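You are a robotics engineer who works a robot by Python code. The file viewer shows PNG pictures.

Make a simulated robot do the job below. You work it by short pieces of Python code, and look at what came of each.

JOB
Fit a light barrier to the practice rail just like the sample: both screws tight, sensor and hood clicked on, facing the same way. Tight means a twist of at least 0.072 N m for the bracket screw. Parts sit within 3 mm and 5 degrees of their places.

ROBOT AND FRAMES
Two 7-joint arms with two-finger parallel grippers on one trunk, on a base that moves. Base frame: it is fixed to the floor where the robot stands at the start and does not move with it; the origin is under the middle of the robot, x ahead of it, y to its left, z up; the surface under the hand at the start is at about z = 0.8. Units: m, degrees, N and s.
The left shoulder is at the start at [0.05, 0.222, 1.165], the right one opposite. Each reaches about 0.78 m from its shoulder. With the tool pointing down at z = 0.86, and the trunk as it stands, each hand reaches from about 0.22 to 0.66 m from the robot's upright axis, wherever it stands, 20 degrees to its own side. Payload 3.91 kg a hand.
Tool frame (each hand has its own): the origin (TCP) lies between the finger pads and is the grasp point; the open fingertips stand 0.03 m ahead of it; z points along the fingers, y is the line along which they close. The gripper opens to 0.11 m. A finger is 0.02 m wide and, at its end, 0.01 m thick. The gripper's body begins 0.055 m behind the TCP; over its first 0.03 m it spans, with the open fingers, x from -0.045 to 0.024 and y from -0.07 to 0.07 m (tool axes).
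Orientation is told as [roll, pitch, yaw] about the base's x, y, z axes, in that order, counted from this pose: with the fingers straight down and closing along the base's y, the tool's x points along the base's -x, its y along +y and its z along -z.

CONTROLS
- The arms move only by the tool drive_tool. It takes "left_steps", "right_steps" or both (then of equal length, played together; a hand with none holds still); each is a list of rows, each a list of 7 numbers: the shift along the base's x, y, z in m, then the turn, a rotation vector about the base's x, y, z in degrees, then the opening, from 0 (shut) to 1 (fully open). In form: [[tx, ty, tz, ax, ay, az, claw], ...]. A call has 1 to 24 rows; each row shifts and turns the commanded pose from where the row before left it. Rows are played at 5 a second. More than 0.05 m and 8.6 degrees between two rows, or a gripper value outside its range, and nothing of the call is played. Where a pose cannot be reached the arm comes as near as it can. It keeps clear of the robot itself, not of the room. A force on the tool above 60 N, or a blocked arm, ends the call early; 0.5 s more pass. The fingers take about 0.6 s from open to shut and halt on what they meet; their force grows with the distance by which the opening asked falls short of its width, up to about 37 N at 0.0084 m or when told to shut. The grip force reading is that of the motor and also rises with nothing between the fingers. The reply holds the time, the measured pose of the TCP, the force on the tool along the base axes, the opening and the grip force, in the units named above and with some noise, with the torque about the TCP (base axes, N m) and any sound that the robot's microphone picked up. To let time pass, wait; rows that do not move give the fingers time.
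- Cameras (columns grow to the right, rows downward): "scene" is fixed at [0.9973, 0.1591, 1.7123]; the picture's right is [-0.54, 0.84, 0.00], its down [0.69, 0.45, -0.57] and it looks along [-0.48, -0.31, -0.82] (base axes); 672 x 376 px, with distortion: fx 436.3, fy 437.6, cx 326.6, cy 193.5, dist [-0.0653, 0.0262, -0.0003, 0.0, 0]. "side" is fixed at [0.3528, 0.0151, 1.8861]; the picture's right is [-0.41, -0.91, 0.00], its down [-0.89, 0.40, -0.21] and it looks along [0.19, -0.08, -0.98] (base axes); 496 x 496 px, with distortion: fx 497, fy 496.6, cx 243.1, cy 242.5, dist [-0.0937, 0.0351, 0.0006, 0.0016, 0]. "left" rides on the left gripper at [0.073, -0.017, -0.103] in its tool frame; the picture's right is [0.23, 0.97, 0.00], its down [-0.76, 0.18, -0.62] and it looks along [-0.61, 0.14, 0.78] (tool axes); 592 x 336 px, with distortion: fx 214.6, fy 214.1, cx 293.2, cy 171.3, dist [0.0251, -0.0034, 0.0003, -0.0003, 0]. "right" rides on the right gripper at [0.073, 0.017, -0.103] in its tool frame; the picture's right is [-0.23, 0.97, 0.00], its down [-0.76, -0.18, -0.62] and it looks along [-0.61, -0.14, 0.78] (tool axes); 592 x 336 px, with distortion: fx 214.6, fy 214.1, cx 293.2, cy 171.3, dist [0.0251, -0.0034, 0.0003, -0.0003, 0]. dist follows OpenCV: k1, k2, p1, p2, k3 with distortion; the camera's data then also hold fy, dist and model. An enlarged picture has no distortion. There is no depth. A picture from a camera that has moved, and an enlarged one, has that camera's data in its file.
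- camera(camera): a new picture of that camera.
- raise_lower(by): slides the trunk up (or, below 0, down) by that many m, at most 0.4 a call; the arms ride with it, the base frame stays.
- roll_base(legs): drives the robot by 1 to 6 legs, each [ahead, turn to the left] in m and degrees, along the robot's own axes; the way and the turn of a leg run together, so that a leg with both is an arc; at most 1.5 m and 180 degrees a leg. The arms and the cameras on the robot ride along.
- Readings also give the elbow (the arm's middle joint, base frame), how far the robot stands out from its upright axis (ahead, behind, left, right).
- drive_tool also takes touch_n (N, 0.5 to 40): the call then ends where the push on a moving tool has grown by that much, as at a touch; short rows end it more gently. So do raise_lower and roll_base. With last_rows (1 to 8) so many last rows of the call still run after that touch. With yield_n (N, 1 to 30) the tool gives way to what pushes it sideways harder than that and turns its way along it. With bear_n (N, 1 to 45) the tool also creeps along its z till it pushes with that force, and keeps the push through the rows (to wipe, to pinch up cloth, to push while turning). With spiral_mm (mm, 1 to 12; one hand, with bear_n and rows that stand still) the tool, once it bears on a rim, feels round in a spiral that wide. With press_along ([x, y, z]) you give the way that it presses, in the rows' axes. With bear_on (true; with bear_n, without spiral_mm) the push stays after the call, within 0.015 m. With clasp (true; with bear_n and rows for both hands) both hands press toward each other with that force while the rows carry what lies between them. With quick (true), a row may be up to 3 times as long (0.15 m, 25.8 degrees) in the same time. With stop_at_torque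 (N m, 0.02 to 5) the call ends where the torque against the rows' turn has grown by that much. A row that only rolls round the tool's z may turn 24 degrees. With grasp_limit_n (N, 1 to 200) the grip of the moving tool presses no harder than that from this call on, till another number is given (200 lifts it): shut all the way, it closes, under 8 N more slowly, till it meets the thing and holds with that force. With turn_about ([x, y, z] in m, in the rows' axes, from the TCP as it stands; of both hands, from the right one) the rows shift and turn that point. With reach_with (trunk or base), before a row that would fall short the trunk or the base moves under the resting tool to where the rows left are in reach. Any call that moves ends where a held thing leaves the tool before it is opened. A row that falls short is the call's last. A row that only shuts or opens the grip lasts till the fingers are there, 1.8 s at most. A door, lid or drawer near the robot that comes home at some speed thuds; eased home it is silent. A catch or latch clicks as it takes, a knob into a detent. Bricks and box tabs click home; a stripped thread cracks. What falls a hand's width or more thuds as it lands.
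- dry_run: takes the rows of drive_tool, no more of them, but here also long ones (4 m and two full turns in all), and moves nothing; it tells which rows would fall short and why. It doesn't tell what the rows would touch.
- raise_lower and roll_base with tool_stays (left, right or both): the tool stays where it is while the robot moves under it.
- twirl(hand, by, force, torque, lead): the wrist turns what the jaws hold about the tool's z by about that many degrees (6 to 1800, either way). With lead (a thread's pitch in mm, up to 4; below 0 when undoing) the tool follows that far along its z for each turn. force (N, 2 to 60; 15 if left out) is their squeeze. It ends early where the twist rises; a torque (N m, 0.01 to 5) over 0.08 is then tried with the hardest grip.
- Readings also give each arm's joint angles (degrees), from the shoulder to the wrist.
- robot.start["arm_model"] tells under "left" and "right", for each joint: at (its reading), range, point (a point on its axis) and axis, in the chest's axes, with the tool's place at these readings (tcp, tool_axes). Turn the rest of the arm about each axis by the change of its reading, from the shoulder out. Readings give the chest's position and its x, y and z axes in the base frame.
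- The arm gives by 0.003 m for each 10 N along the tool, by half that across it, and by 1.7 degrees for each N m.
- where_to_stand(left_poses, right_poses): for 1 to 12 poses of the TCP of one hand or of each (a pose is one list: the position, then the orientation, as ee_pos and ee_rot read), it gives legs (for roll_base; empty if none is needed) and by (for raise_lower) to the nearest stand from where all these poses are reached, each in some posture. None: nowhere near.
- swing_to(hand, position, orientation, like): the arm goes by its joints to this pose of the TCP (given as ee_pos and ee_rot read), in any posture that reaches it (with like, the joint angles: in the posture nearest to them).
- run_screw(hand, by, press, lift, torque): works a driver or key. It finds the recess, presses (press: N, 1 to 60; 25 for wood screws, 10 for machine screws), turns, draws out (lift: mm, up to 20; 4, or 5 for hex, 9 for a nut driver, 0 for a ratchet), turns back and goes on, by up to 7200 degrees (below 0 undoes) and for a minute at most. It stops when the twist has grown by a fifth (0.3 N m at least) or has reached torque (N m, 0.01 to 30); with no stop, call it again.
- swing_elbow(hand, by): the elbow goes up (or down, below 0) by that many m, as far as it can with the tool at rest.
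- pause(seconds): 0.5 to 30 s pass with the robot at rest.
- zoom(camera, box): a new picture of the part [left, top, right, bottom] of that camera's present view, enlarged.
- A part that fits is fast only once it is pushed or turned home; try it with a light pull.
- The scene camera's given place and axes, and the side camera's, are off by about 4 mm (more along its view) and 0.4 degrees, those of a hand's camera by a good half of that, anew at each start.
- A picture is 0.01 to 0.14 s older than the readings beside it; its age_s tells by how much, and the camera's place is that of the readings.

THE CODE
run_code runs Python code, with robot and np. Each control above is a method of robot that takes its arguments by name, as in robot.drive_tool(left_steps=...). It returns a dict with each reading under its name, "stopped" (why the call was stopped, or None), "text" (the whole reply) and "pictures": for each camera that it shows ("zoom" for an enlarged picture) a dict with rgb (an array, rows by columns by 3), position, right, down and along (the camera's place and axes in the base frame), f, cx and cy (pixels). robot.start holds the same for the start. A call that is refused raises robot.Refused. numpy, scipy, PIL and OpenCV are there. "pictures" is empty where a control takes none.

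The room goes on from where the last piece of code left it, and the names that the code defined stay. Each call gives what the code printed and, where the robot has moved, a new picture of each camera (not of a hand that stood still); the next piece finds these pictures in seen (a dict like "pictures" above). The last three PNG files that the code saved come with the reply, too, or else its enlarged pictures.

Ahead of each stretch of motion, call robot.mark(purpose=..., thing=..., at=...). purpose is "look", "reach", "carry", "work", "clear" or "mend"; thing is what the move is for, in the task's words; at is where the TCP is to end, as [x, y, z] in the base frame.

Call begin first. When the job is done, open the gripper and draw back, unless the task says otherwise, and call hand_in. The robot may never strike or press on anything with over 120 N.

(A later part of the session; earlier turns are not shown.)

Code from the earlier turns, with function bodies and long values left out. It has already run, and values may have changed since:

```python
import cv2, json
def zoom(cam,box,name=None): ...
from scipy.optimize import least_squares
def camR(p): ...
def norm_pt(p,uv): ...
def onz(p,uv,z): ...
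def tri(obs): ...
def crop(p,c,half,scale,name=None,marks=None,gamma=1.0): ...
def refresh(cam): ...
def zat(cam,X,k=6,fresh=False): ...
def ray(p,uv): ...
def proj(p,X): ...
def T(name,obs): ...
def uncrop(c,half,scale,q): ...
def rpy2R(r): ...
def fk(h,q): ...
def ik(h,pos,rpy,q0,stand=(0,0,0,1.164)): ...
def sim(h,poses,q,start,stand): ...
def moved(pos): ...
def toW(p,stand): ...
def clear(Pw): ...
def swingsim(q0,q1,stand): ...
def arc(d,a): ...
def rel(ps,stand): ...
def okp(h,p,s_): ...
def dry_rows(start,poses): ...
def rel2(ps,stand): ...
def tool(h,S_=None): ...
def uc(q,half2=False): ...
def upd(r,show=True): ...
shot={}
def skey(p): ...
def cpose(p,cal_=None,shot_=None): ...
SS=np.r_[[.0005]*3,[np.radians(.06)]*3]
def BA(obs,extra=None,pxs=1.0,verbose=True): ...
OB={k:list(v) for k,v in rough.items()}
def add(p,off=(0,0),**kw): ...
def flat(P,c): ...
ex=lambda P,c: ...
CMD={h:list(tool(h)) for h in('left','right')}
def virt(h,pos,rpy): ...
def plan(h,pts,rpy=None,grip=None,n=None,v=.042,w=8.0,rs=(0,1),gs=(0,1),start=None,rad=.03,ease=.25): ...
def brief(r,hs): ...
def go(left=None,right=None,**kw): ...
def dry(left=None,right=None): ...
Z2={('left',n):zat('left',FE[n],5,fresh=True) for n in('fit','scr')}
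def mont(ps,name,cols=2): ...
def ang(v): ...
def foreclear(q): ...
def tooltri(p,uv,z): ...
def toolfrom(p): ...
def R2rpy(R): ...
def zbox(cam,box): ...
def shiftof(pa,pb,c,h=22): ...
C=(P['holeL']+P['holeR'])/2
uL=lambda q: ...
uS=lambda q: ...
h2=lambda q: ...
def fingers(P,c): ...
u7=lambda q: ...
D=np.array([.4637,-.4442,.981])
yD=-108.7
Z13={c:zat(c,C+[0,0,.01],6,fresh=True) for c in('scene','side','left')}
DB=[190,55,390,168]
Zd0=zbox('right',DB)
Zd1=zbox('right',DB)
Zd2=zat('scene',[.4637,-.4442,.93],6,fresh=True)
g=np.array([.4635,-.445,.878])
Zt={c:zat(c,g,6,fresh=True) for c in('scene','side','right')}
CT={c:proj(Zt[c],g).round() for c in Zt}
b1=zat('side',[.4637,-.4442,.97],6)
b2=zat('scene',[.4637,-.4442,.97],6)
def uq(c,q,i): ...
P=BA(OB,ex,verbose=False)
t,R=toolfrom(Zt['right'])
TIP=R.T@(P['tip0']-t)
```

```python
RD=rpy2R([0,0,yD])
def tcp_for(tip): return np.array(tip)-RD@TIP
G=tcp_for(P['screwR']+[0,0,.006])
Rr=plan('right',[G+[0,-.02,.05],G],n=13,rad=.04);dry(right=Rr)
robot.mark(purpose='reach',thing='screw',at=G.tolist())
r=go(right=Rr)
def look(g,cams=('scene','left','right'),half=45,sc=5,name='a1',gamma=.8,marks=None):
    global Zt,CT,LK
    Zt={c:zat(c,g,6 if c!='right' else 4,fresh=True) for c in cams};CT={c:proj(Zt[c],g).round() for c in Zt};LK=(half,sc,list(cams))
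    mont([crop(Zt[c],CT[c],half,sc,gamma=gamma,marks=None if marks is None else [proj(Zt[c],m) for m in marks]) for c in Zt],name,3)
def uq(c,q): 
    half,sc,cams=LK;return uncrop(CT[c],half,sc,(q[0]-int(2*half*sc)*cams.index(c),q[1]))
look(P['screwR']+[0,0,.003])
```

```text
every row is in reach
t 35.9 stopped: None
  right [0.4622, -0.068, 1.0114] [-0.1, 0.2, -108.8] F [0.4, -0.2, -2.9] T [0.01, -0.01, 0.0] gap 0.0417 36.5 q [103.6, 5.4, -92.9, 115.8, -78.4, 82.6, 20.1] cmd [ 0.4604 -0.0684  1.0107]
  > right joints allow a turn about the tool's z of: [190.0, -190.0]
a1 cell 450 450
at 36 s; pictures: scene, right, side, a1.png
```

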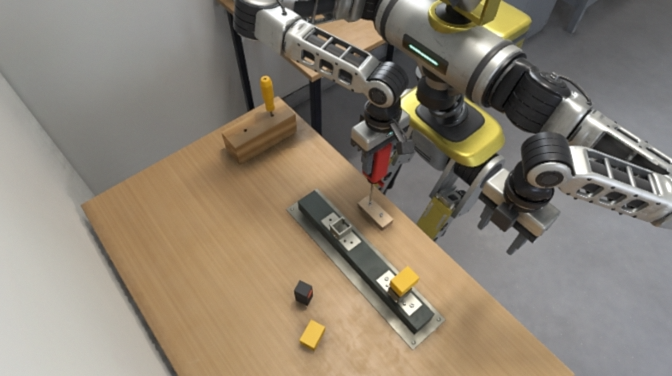

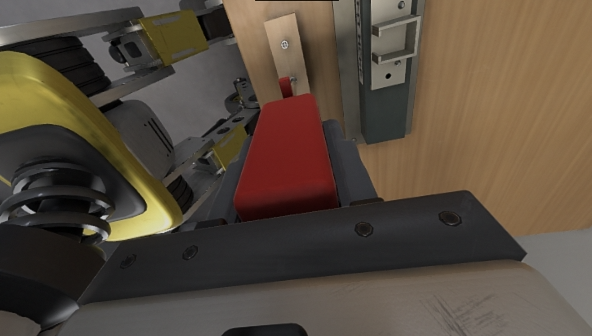

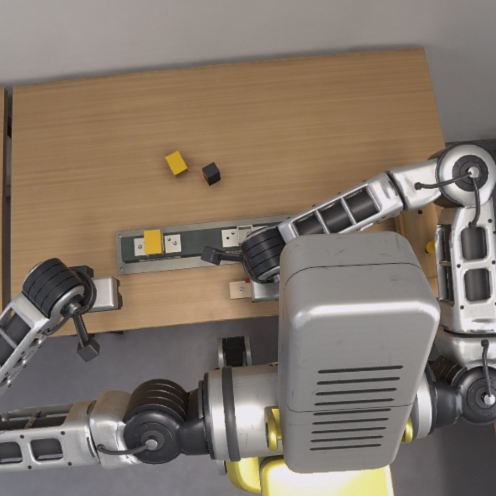

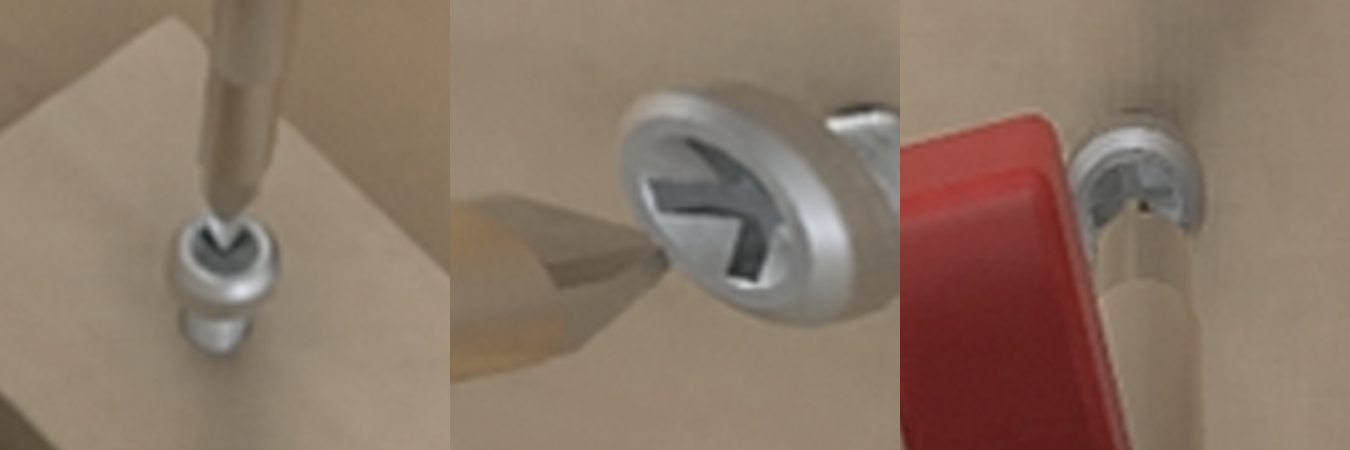

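```python
def TT(name,**kw): return T(name,[(Zt[c],uq(c,q)) for c,q in kw.items()])
tp=TT('tip',scene=(227,219),left=(664,255),right=(1141,205));hd=TT('head',scene=(224,246),left=(716,207),right=(1138,194));print(tp-hd)
assert np.linalg.norm((tp-hd)[:2])<.0015
robot.mark(purpose='work',thing='screw',at=(G+[0,0,.012]).tolist())
r=upd(robot.run_screw(hand='right',by=360,press=5,lift=20))
CMD['right']=list(tool('right'))
look(P['screwR']+[0,0,.005],half=112.5,sc=2)
```

```text
tip [ 0.4606 -0.0686  0.835 ] [0.44, 0.33, 0.59]
head [ 0.4597 -0.0691  0.8299] [0.18, 0.72, 0.87]
[0.0009 0.0005 0.0052]
time_s: 126.6
left_ee_pos: [0.5248, 0.21, 1.0591]
left_ee_rot: [0.2, 0.1, -18.0]
left_contact_force: [-0.5, -0.3, -0.1]
left_wrist_torque: [0.03, -0.04, -0.03]
left_finger_gap: 0.0546
left_finger_force: 0.1
left_joint angles: [113.6, 95.9, -89.1, 141.1, -72.0, 107.1, -132.0]
left_elbow: [0.3958, 0.4537, 1.1599]
right_ee_pos: [0.4632, -0.0672, 1.0049]
right_ee_rot: [0.2, 0.5, -174.7]
right_contact_force: [0.3, 0.3, -3.0]
right_wrist_torque: [-0.01, 0.03, 0.01]
right_finger_gap: 0.0417
right_finger_force: 37.0
right_joint angles: [106.3, 4.9, -96.0, 115.9, -77.6, 79.0, 85.7]
right_elbow: [0.4464, -0.3521, 1.2465]
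trunk travel left (down, up): [-0.406, 0.076]
robot x, y, heading: [0.1988, -0.0325, -17.9]
stands out: [0.402, 0.293, 0.583, 0.293]
chest position: [0.1968, -0.0315, 1.1639]
chest axes: [[0.9508, -0.3098, -0.0001], [0.3098, 0.9508, 0.0], [0.0001, 0.0, 1.0]]
turned: 0.0
stopped: the bit has found no recess
a1 cell 450 450
at 127 s; pictures: scene, right, side, a1.png
```

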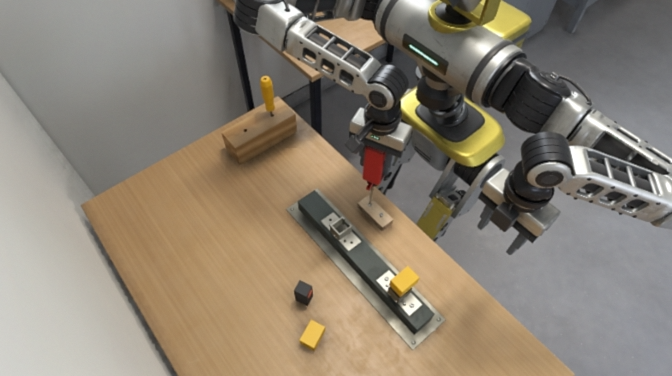

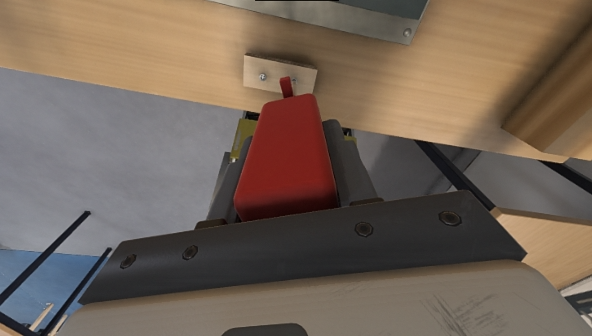

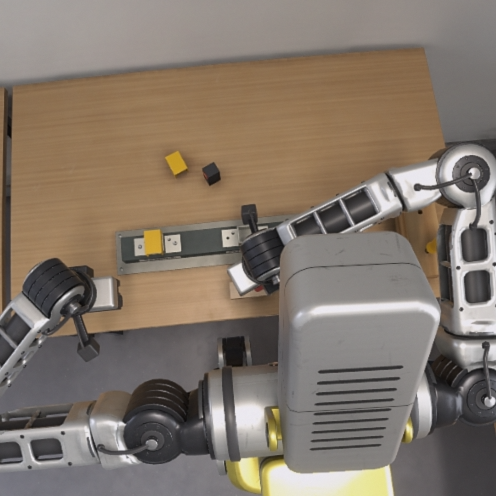

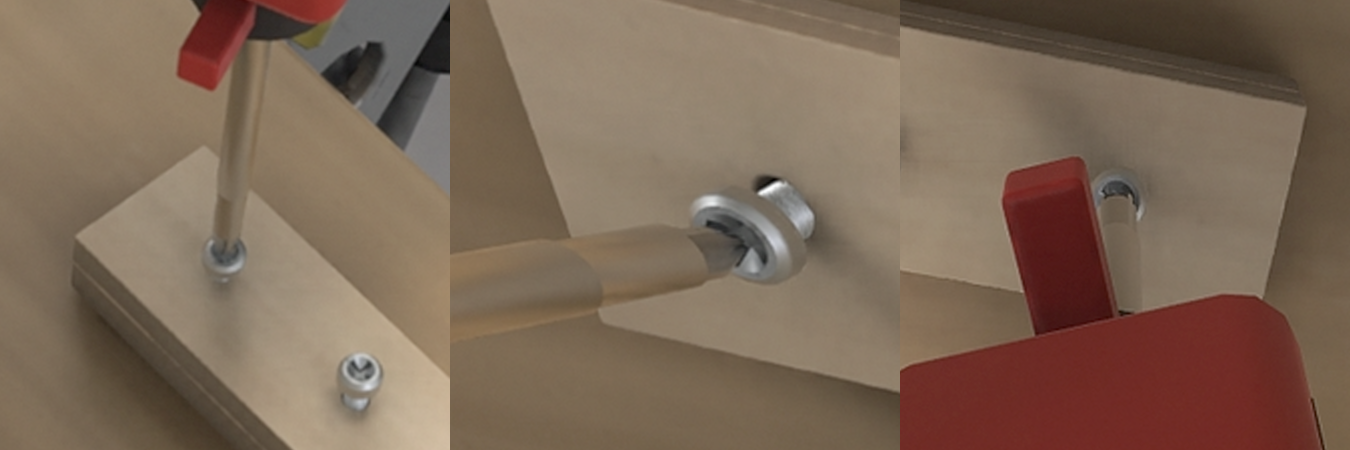

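```python
g=P['screwR']+[0,0,.002]
Zq={c:zat(c,g,6,fresh=True) for c in('scene','left','right')}
mont([crop(Zq[c],proj(Zq[c],g).round(),hh,350/hh,gamma=.8) for c,hh in(('scene',25),('left',50),('right',50))]+[crop(Z2['left','scr'],(215,155),50,7,gamma=.8)],'a1',2)
Zd3=zbox('right',DB);print([shiftof(Zd1,Zd3,c,12) for c in((280,70),(350,118),(220,148))]);mont([Zd1,Zd3],'a2')
t,R=toolfrom(Zq['right']);print(t,R2rpy(R),t+R@TIP)
```

```text
a1 cell 700 700
[(58, 50, 0.91), (73, 76, 0.95), (1, -1, 0.95)]
a2 cell 592 335
[ 0.4628 -0.0679  1.0048] [   0.1536    0.4743 -174.67  ] [ 0.463  -0.0678  0.8295]
at 127 s; pictures: a1.png, a2.png
```

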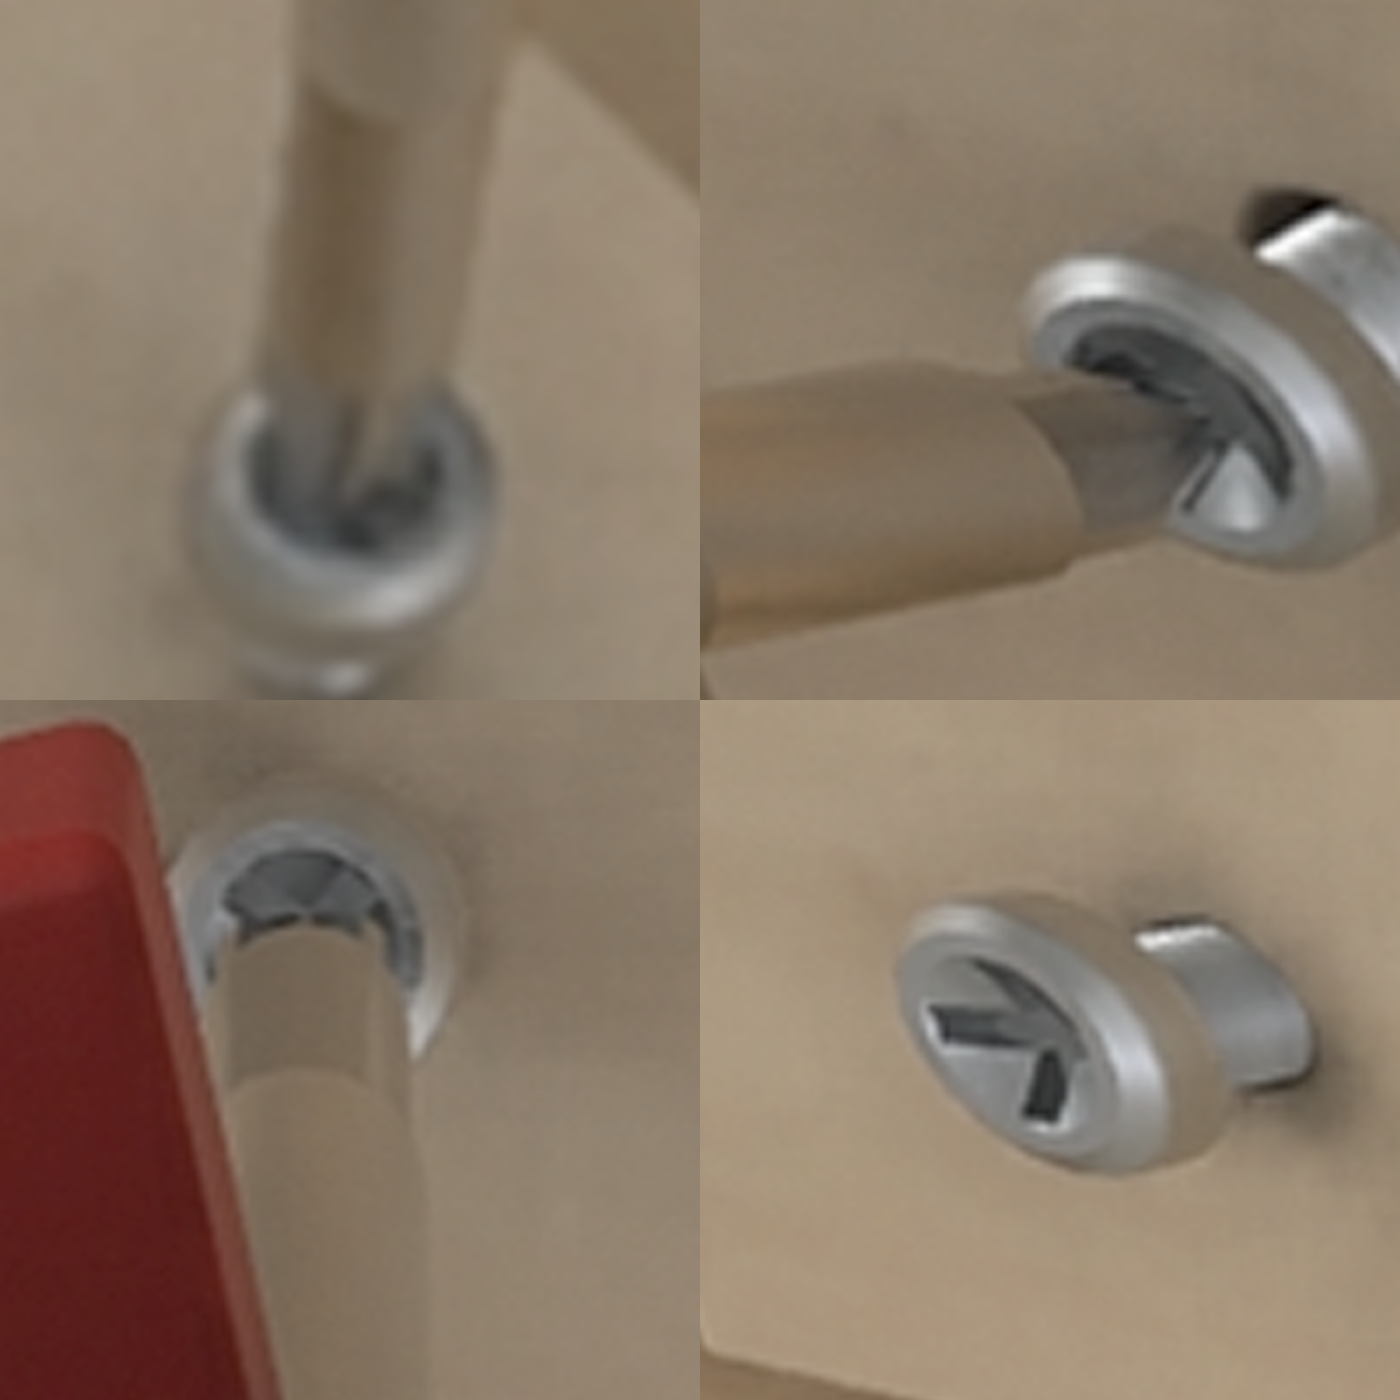

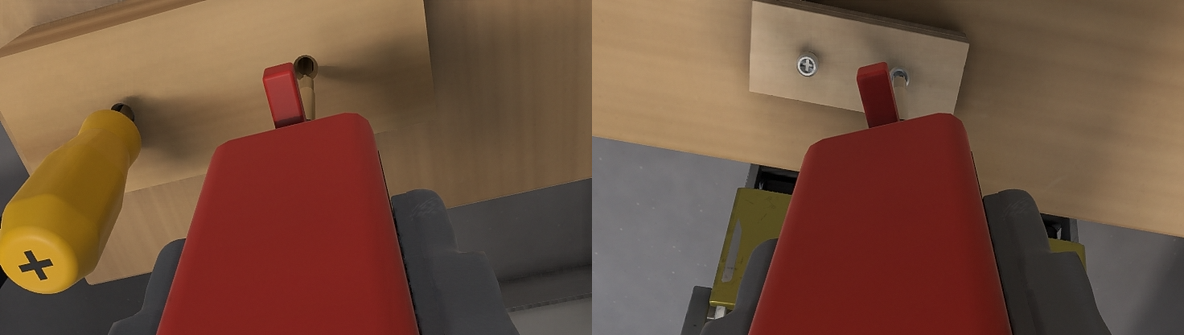

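```python
def u2(c,q,hh,ox,oy): return uncrop(proj(Zq[c],g).round(),hh,350/hh,(q[0]-ox,q[1]-oy))
add(Zd3,(592,0),screwL=(806.5,66),blkFR=(969,43),blkNL=(750,92))
print(Zq['left']['position'])
mont([crop(Zq[c],(296,168),(296,168),2,marks=[proj(Zq[c],P[n]) for n in('screwL','screwR','blkNR','blkFR','blkNL','blkFL')]) for c in('left','scene')],'a1',1)
hd=T('head',[(Zq['scene'],u2('scene',(343,468),25,0,0)),(Zq['left'],u2('left',(1180,425),50,700,0)),(Zq['right'],u2('right',(312,955),50,0,700))])
print(hd-P['screwR'])
```

```text
[0.4504 0.2168 1.1635]
a1 cell 1184 672
head [ 0.4617 -0.0683  0.8292] [0.31, 0.12, 0.24]
[ 0.0023  0.001  -0.0003]
at 127 s; pictures: a1.png
```

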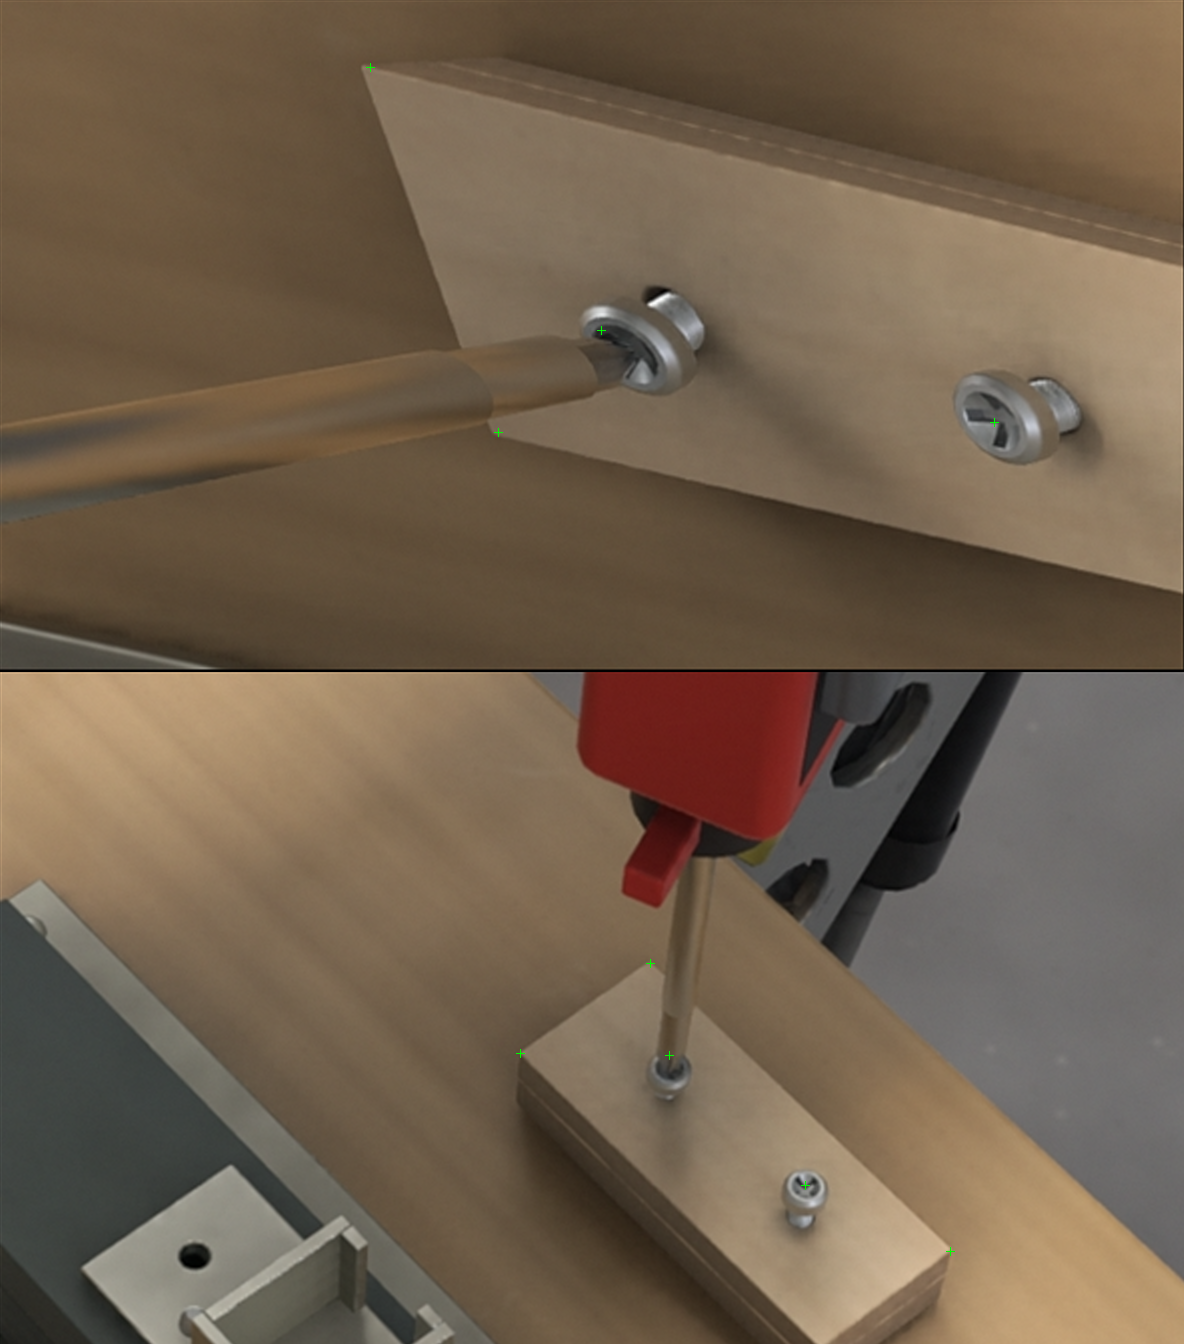

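```python
def pin(p,pts,pxs=1.0):
    """refine one shot's pose from known landmarks: pts=[(pic,uv,X)]"""
    cpose(p);k=p['_k']
    def f(v):
        shot[k]=v*SS;return np.r_[v,np.concatenate([(proj(pp,X)-uv)/pxs for pp,uv,X in pts])]
    s=least_squares(f,np.zeros(6));f(s.x)
pin(Zd3,[(Zd3,OB[n][-1][1],P[n]) for n in('screwL','blkFR','blkNL')])
t,R=toolfrom(Zd3);tp=t+R@TIP;print(t,R2rpy(R),tp)
CMD['right']=[t,R]
d=(P['screwR']-tp)*[1,1,0];print(d)
robot.mark(purpose='mend',thing='screw',at=(t+d+[0,0,-.003]).tolist())
rows=[np.r_[d*.2+[0,0,-.001],0,0,0,0],np.r_[d*.2+[0,0,-.0006],0,0,0,0],np.r_[d*.3+[0,0,-.0003],0,0,0,0],np.r_[d*.3+[0,0,-.0003],0,0,0,0],np.r_[0,0,-.0008,0,0,0,0],np.r_[0,0,-.0005,0,0,0,0]]+[np.zeros(7)]*3
r=go(right=rows)
look(P['screwR']+[0,0,.002])
t,R=toolfrom(Zt['right']);print(t,t+R@TIP)
```

```text
[ 0.4631 -0.0676  1.0048] [   0.138     0.4921 -174.6984] [ 0.4634 -0.0674  0.8295]
[-0.0039 -0.002  -0.    ]
t 128.5 stopped: None
  right [0.46, -0.0701, 1.0041] [0.2, 0.6, -174.7] F [-0.1, 0.2, 0.0] T [0.04, -0.02, 0.01] gap 0.0417 36.7 q [106.2, 5.2, -96.3, 117.0, -78.1, 78.7, 86.4] cmd [ 0.4591 -0.0696  1.0013]
  > left_mean force: [0.02, -0.08, 0.01]
  > right_mean force: [-0.05, 0.02, -0.8]
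  > right joints allow a turn about the tool's z of: [120.0, -260.0]
a1 cell 450 450
[ 0.4581 -0.07    1.001 ] [ 0.4584 -0.0698  0.8258]
at 129 s; pictures: scene, right, side, a1.png
```

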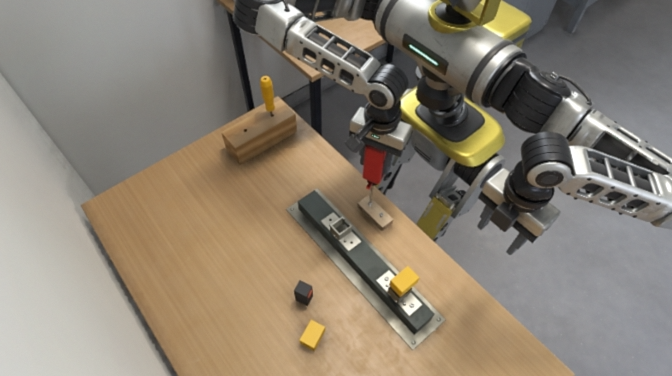

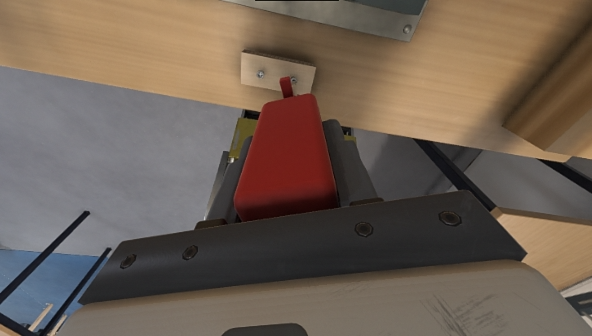

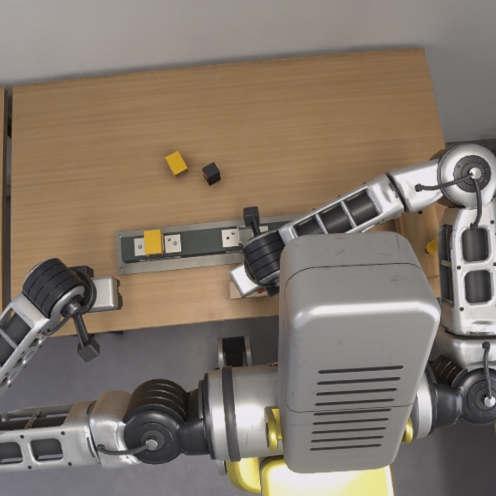

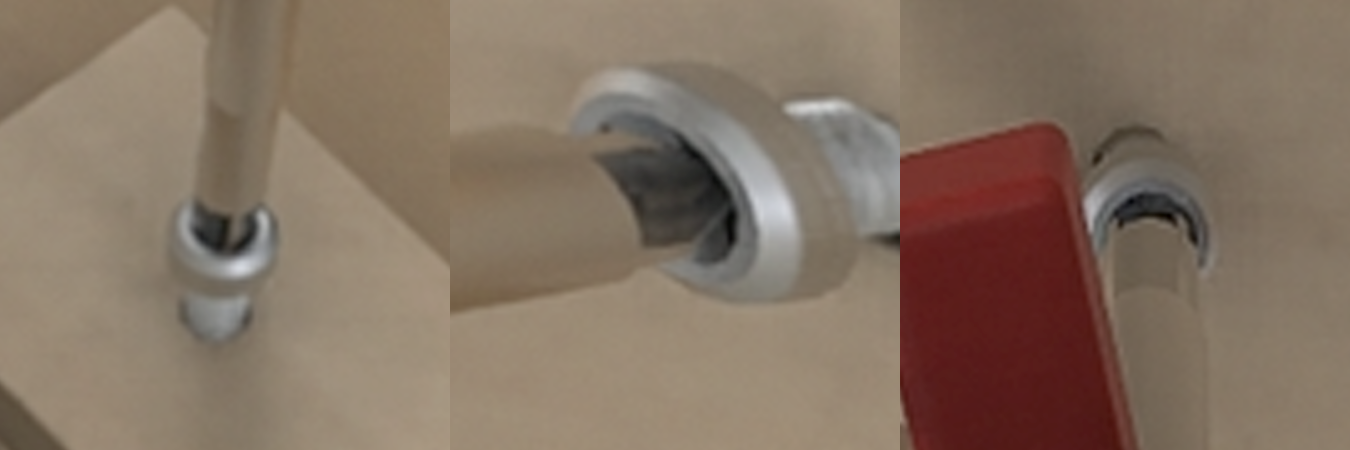

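```python
g=P['screwR']+[0,0,.002]
Zq2={c:zat(c,g,6,fresh=True) for c in('scene','left','right')}
mont([crop(Zq2[c],proj(Zq2[c],g).round(),hh,350/hh,gamma=.8) for c,hh in(('scene',25),('left',50),('right',50))],'a1',2)
print(Zq['left']['cx'],Zq2['left']['cx'],Zq['left']['cy'],Zq2['left']['cy'],Zq['scene']['cx'],Zq2['scene']['cx'],Zq['scene']['cy'],Zq2['scene']['cy'])
def track(pa,pb,c,h=14,s=25,pred=None):
    f=lambda p:cv2.resize(p['rgb'],None,fx=4,fy=4,interpolation=cv2.INTER_CUBIC).astype(np.float32)
    a,b=f(pa),f(pb);x,y=int(round(c[0]*4)),int(round(c[1]*4));H=h*4
    pr=np.array(c)+[pb['cx']-pa['cx'],pb['cy']-pa['cy']] if pred is None else pred;X,Y=int(pr[0]*4),int(pr[1]*4);x0,y0=max(X-H-s*4,0),max(Y-H-s*4,0)
    m=cv2.matchTemplate(b[y0:Y+H+s*4,x0:X+H+s*4],a[y-H:y+H,x-H:x+H],cv2.TM_CCOEFF_NORMED);_,v,_,l=cv2.minMaxLoc(m)
    return np.array([(x0+l[0]+H-x)/4+c[0],(y0+l[1]+H-y)/4+c[1]]),v
cl=(238,190);cs=(345,170)
ql,v1=track(Zq['left'],Zq2['left'],cl,18);qs,v2=track(Zq['scene'],Zq2['scene'],(322,106),14);print(ql,v1,qs,v2)
Xa=tp+[0,0,.014];Xb=tp+[.03,0,.085]
def f(d): return np.r_[proj(Zq['left'],Xa+d)-proj(Zq['left'],Xa)-(ql-cl-[Zq2['left']['cx']-Zq['left']['cx'],Zq2['left']['cy']-Zq['left']['cy']]),proj(Zq2['scene'],Xb+d)-proj(Zq['scene'],Xb)-(qs-(322,106))]
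s=least_squares(f,np.zeros(3),x_scale=.001);print(s.x,s.fun,tp+s.x)
```

```text
a1 cell 700 700
1571.8 1571.8 972.4 972.4 75.3 75.3 134.8 134.8
[229.25 167.75] 0.8147763609886169 [322.5  100.25] 0.9961894154548645
[-0.0039 -0.0017 -0.0031] [-0.4418 -0.0351  0.2641  1.087 ] [ 0.4594 -0.0691  0.8264]
at 129 s; pictures: a1.png
```

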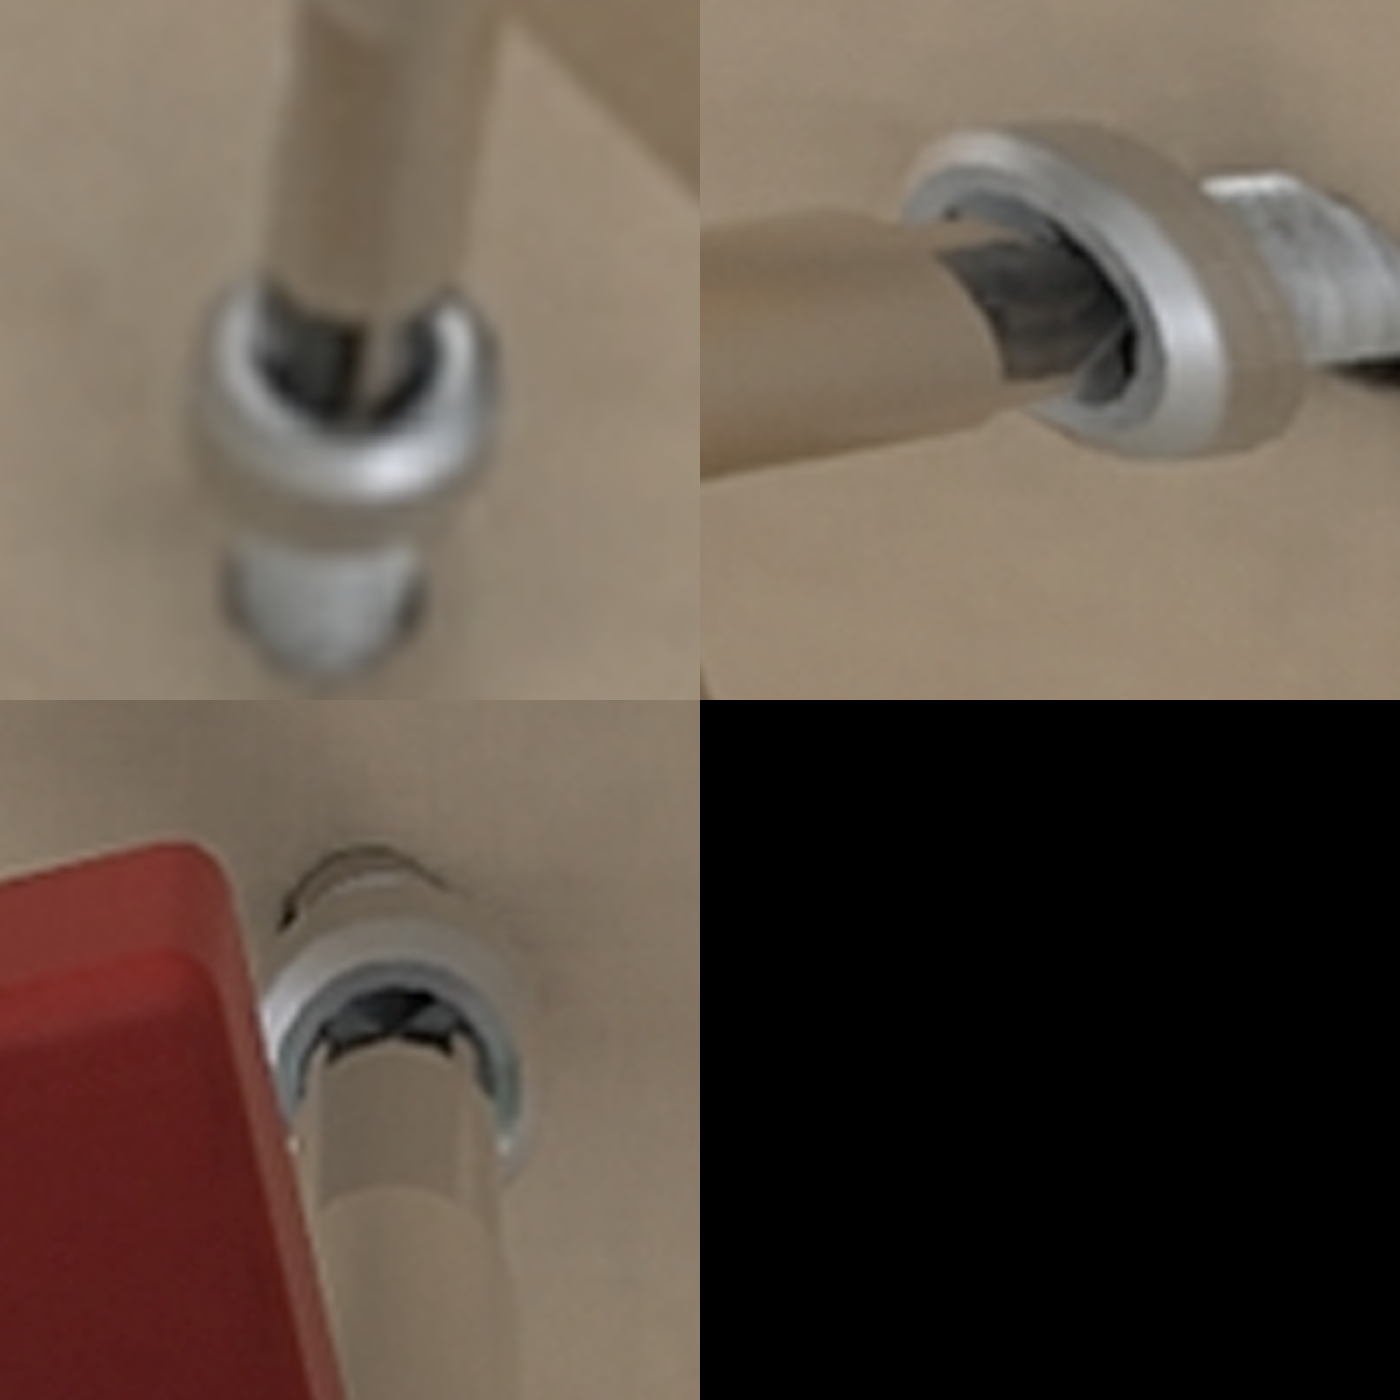

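```python
robot.mark(purpose='carry',thing='screw',at=[.583,-.047,1.04])
r=go(right=[[.0003,0,.001,0,0,0,0],[.0002,0,.002,0,0,0,0],[0,0,.0025,0,0,0,0]])
look(P['screwR']+[0,0,.002],half=75,sc=3)
```

```text
t 129.4 stopped: None
  right [0.4595, -0.0699, 1.0076] [0.2, 0.5, -174.7] F [-0.9, 0.1, -3.0] T [-0.04, -0.01, 0.0] gap 0.0417 36.3 q [106.6, 5.3, -95.7, 116.9, -77.3, 79.2, 86.2] cmd [ 0.4596 -0.0696  1.0068]
  > right joints allow a turn about the tool's z of: [120.0, -260.0]
a1 cell 450 450
at 129 s; pictures: scene, right, side, a1.png
```

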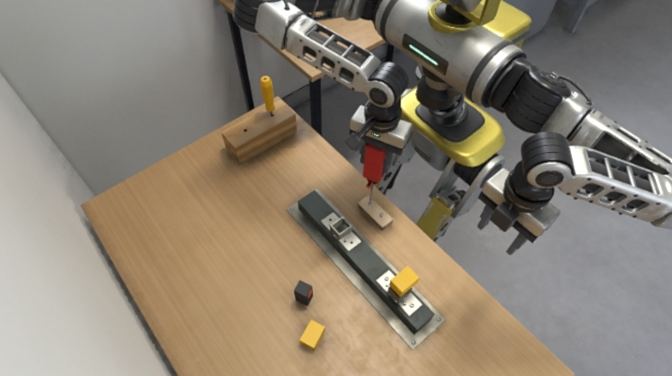

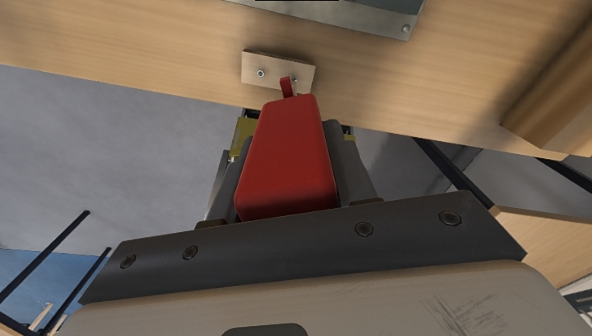

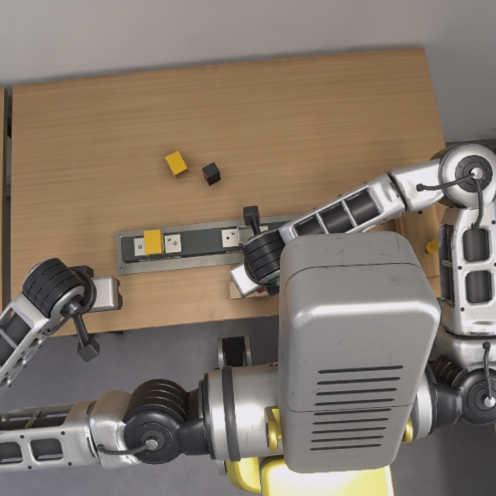

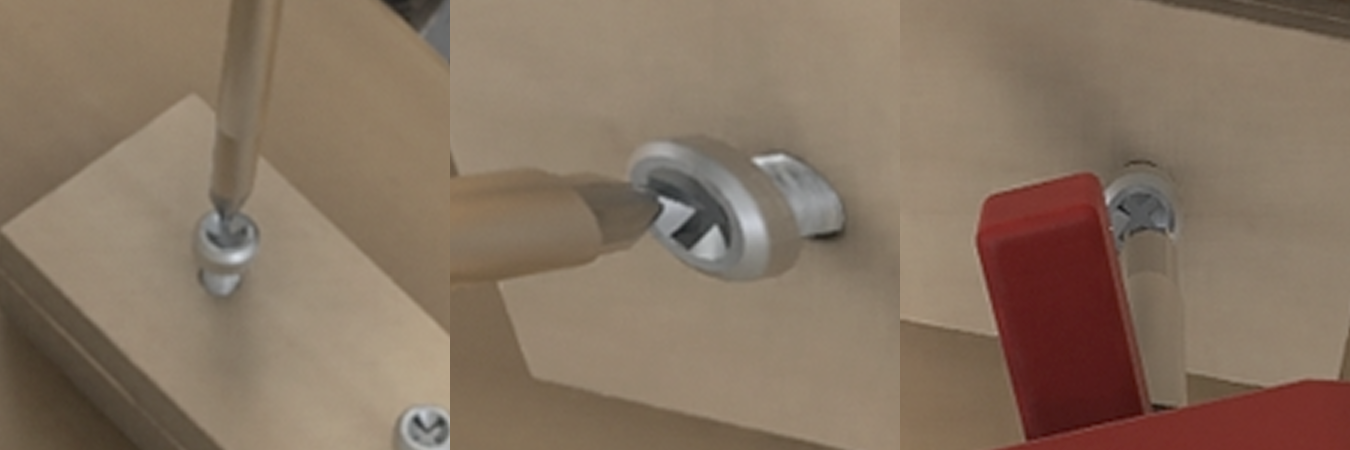

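```python
g=P['screwR']+[0,0,.001];g2=P['screwL']
Zq3={c:zat(c,g,6,fresh=True) for c in('scene','left','right')};zl=zat('right',g2,6)
mont([crop(Zq3[c],proj(Zq3[c],g).round(),hh,350/hh,gamma=.8) for c,hh in(('scene',20),('left',40),('right',35))]+[crop(zl,proj(zl,g2).round(),35,10,gamma=.8)],'a1',2)
for c in Zq3: print(c,[(proj(Zq3[c],g+np.eye(3)[i]*.001)-proj(Zq3[c],g)).round(2) for i in range(3)])
```

```text
a1 cell 700 700
scene [array([-1.23,  1.74]), array([2.15, 1.12]), array([ 0.19, -1.35])]
left [array([3.16, 5.25]), array([ 4.25, -0.48]), array([-3.49,  0.6 ])]
right [array([-0.68, -5.09]), array([-4.84,  0.68]), array([-0.04,  1.39])]
at 129 s; pictures: a1.png
```

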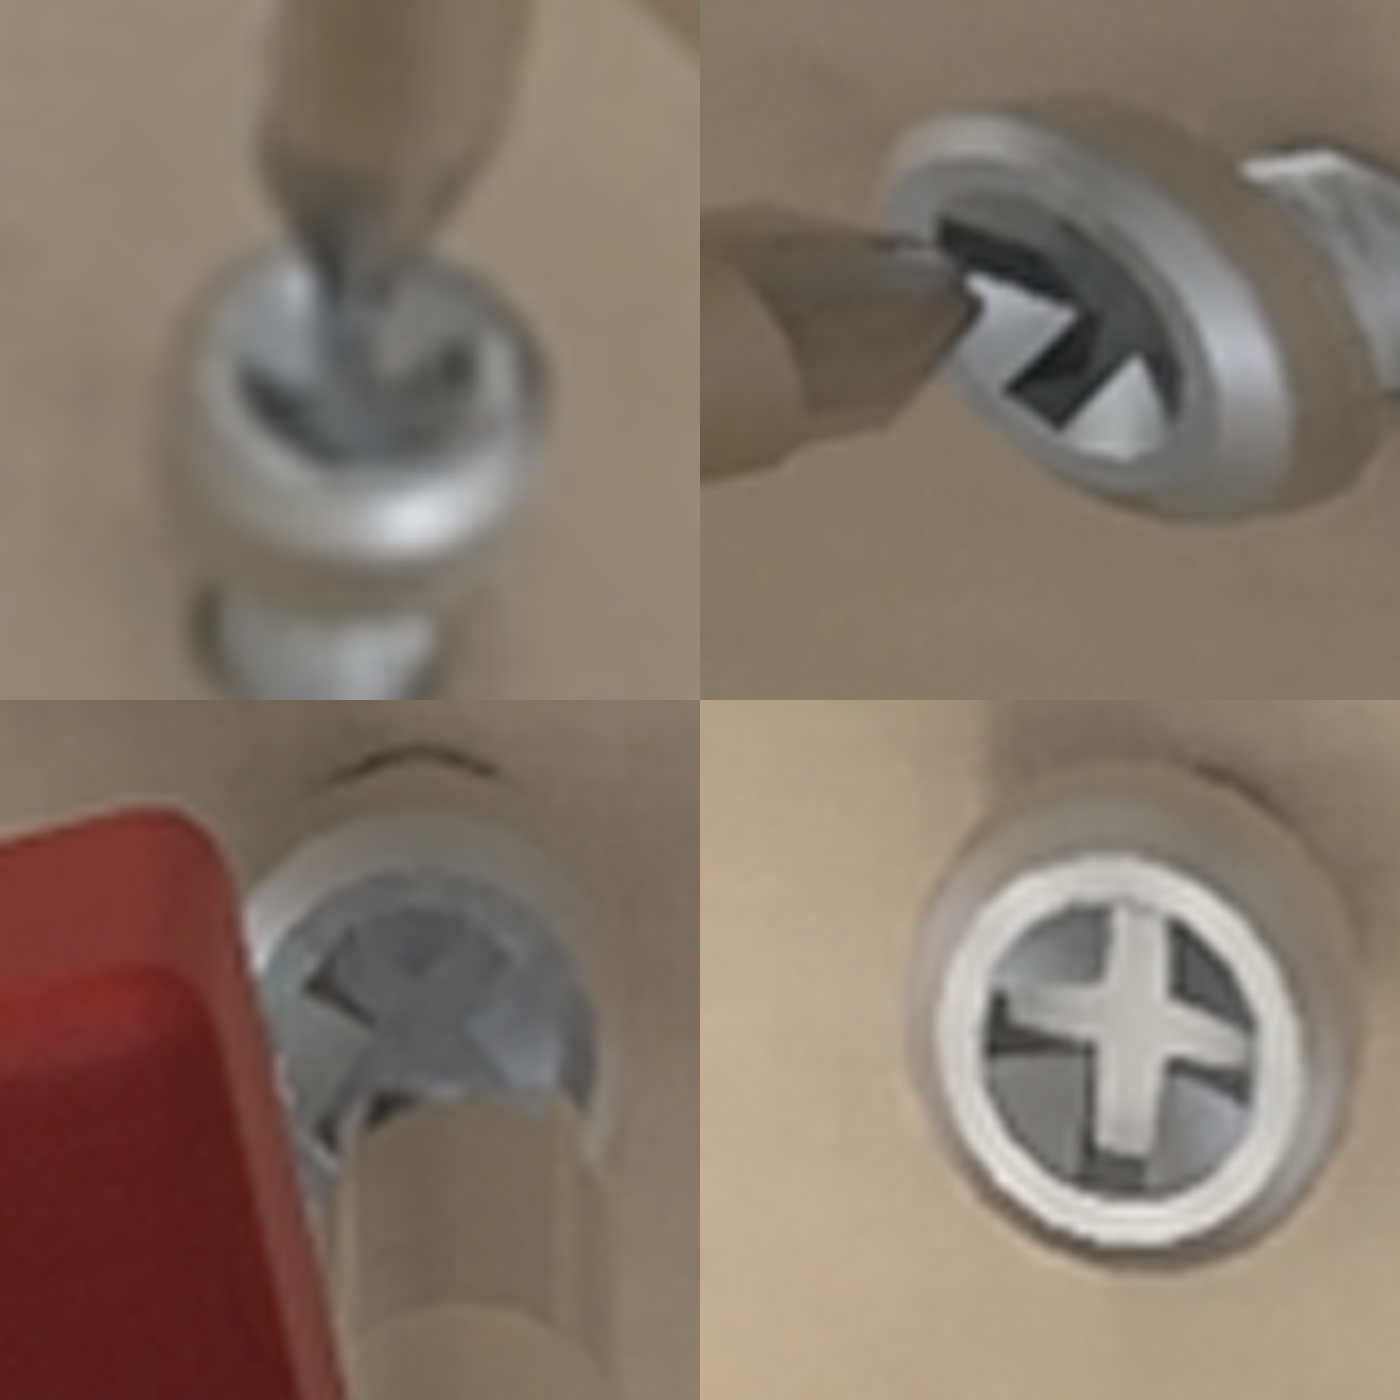

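```python
robot.mark(purpose='mend',thing='screw',at=[.4607,-.0688,1.0013])
r=go(right=[[.00105,.00075,-.0005,0,0,0,0],[0,0,-.002,0,0,0,0],[0,0,-.0015,0,0,0,0],[0,0,-.001,0,0,0,0],[0,0,-.0007,0,0,0,0]]+[np.zeros(7)]*3)
Zq4={c:zat(c,g,6,fresh=True) for c in('scene','left','right')}
mont([crop(Zq4[c],proj(Zq4[c],g).round(),hh,230/hh,gamma=.8) for c,hh in(('scene',30),('left',65),('right',40))],'a1',3)
```

```text
t 131.1 stopped: None
  right [0.4617, -0.07, 1.0021] [0.2, 0.5, -174.7] F [0.1, -0.1, -0.2] T [0.02, 0.02, 0.02] gap 0.0417 36.6 q [106.1, 5.0, -96.3, 116.5, -78.0, 78.8, 86.1] cmd [ 0.4607 -0.0688  1.0011]
  > left_mean force: [0.27, 0.12, -0.02]
  > right_mean force: [-0.27, 0.35, -0.51]
  > right joints allow a turn about the tool's z of: [120.0, -260.0]
a1 cell 460 460
at 131 s; pictures: scene, right, side, a1.png
```

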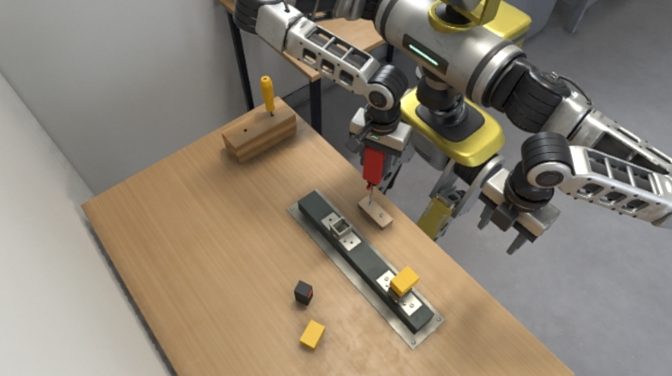

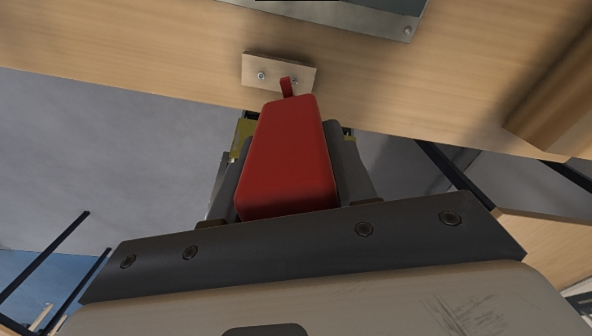

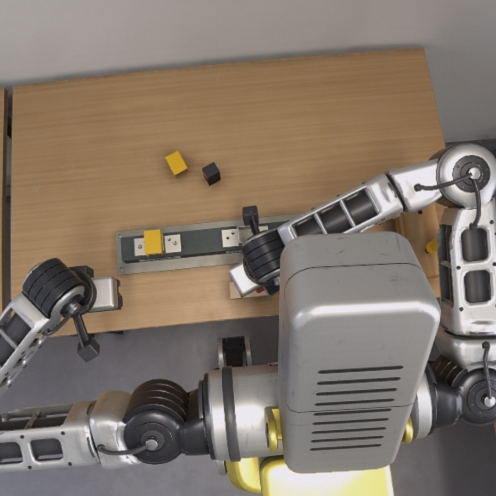

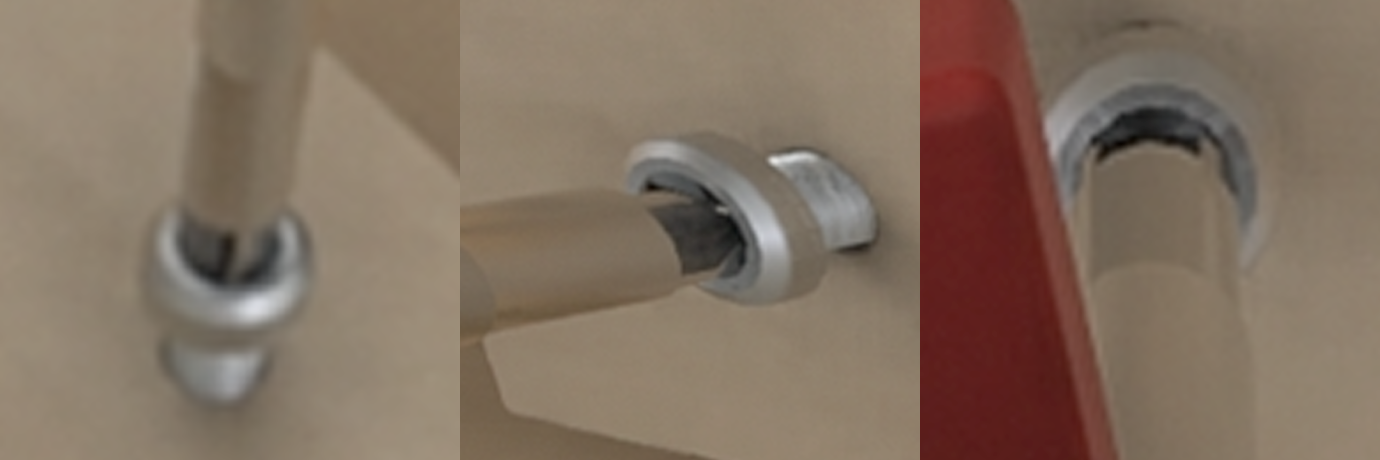

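```python
r=go(right=[[0,0,-.001,0,0,0,0]]+[np.zeros(7)]*3)
Zq5={c:zat(c,g,6,fresh=True) for c in('scene','left','right')}
robot.mark(purpose='carry',thing='screw',at=[.583,-.047,1.04])
r=go(right=[[0,0,.001,0,0,0,0]]*6)
Zq6={c:zat(c,g,6,fresh=True) for c in('scene','left','right')}
mont([crop(Z[c],proj(Z[c],g).round(),hh,230/hh,gamma=.8) for Z in(Zq5,Zq6) for c,hh in(('scene',30),('left',65),('right',40))],'a1',3)
```

```text
t 132.0 stopped: None
  right [0.4616, -0.0699, 1.0021] [0.2, 0.5, -174.7] F [-0.8, 1.1, 2.4] T [-0.03, -0.01, -0.01] gap 0.0417 36.5 q [106.1, 5.0, -96.3, 116.5, -78.0, 78.8, 86.1] cmd [ 0.4607 -0.0688  1.0001]
  > left_mean force: [0.43, -0.15, -0.32]
  > right_mean force: [-0.32, 0.06, 2.94]
  > right joints allow a turn about the tool's z of: [120.0, -260.0]
t 133.3 stopped: None
  right [0.4613, -0.0705, 1.0061] [0.2, 0.6, -174.7] F [0.0, 1.2, -4.2] T [0.03, 0.02, -0.01] gap 0.0417 36.4 q [106.4, 5.1, -95.9, 116.5, -77.6, 79.1, 86.0] cmd [ 0.4607 -0.0688  1.0061]
  > right joints allow a turn about the tool's z of: [120.0, -260.0]
a1 cell 460 460
at 133 s; pictures: scene, right, side, a1.png
```

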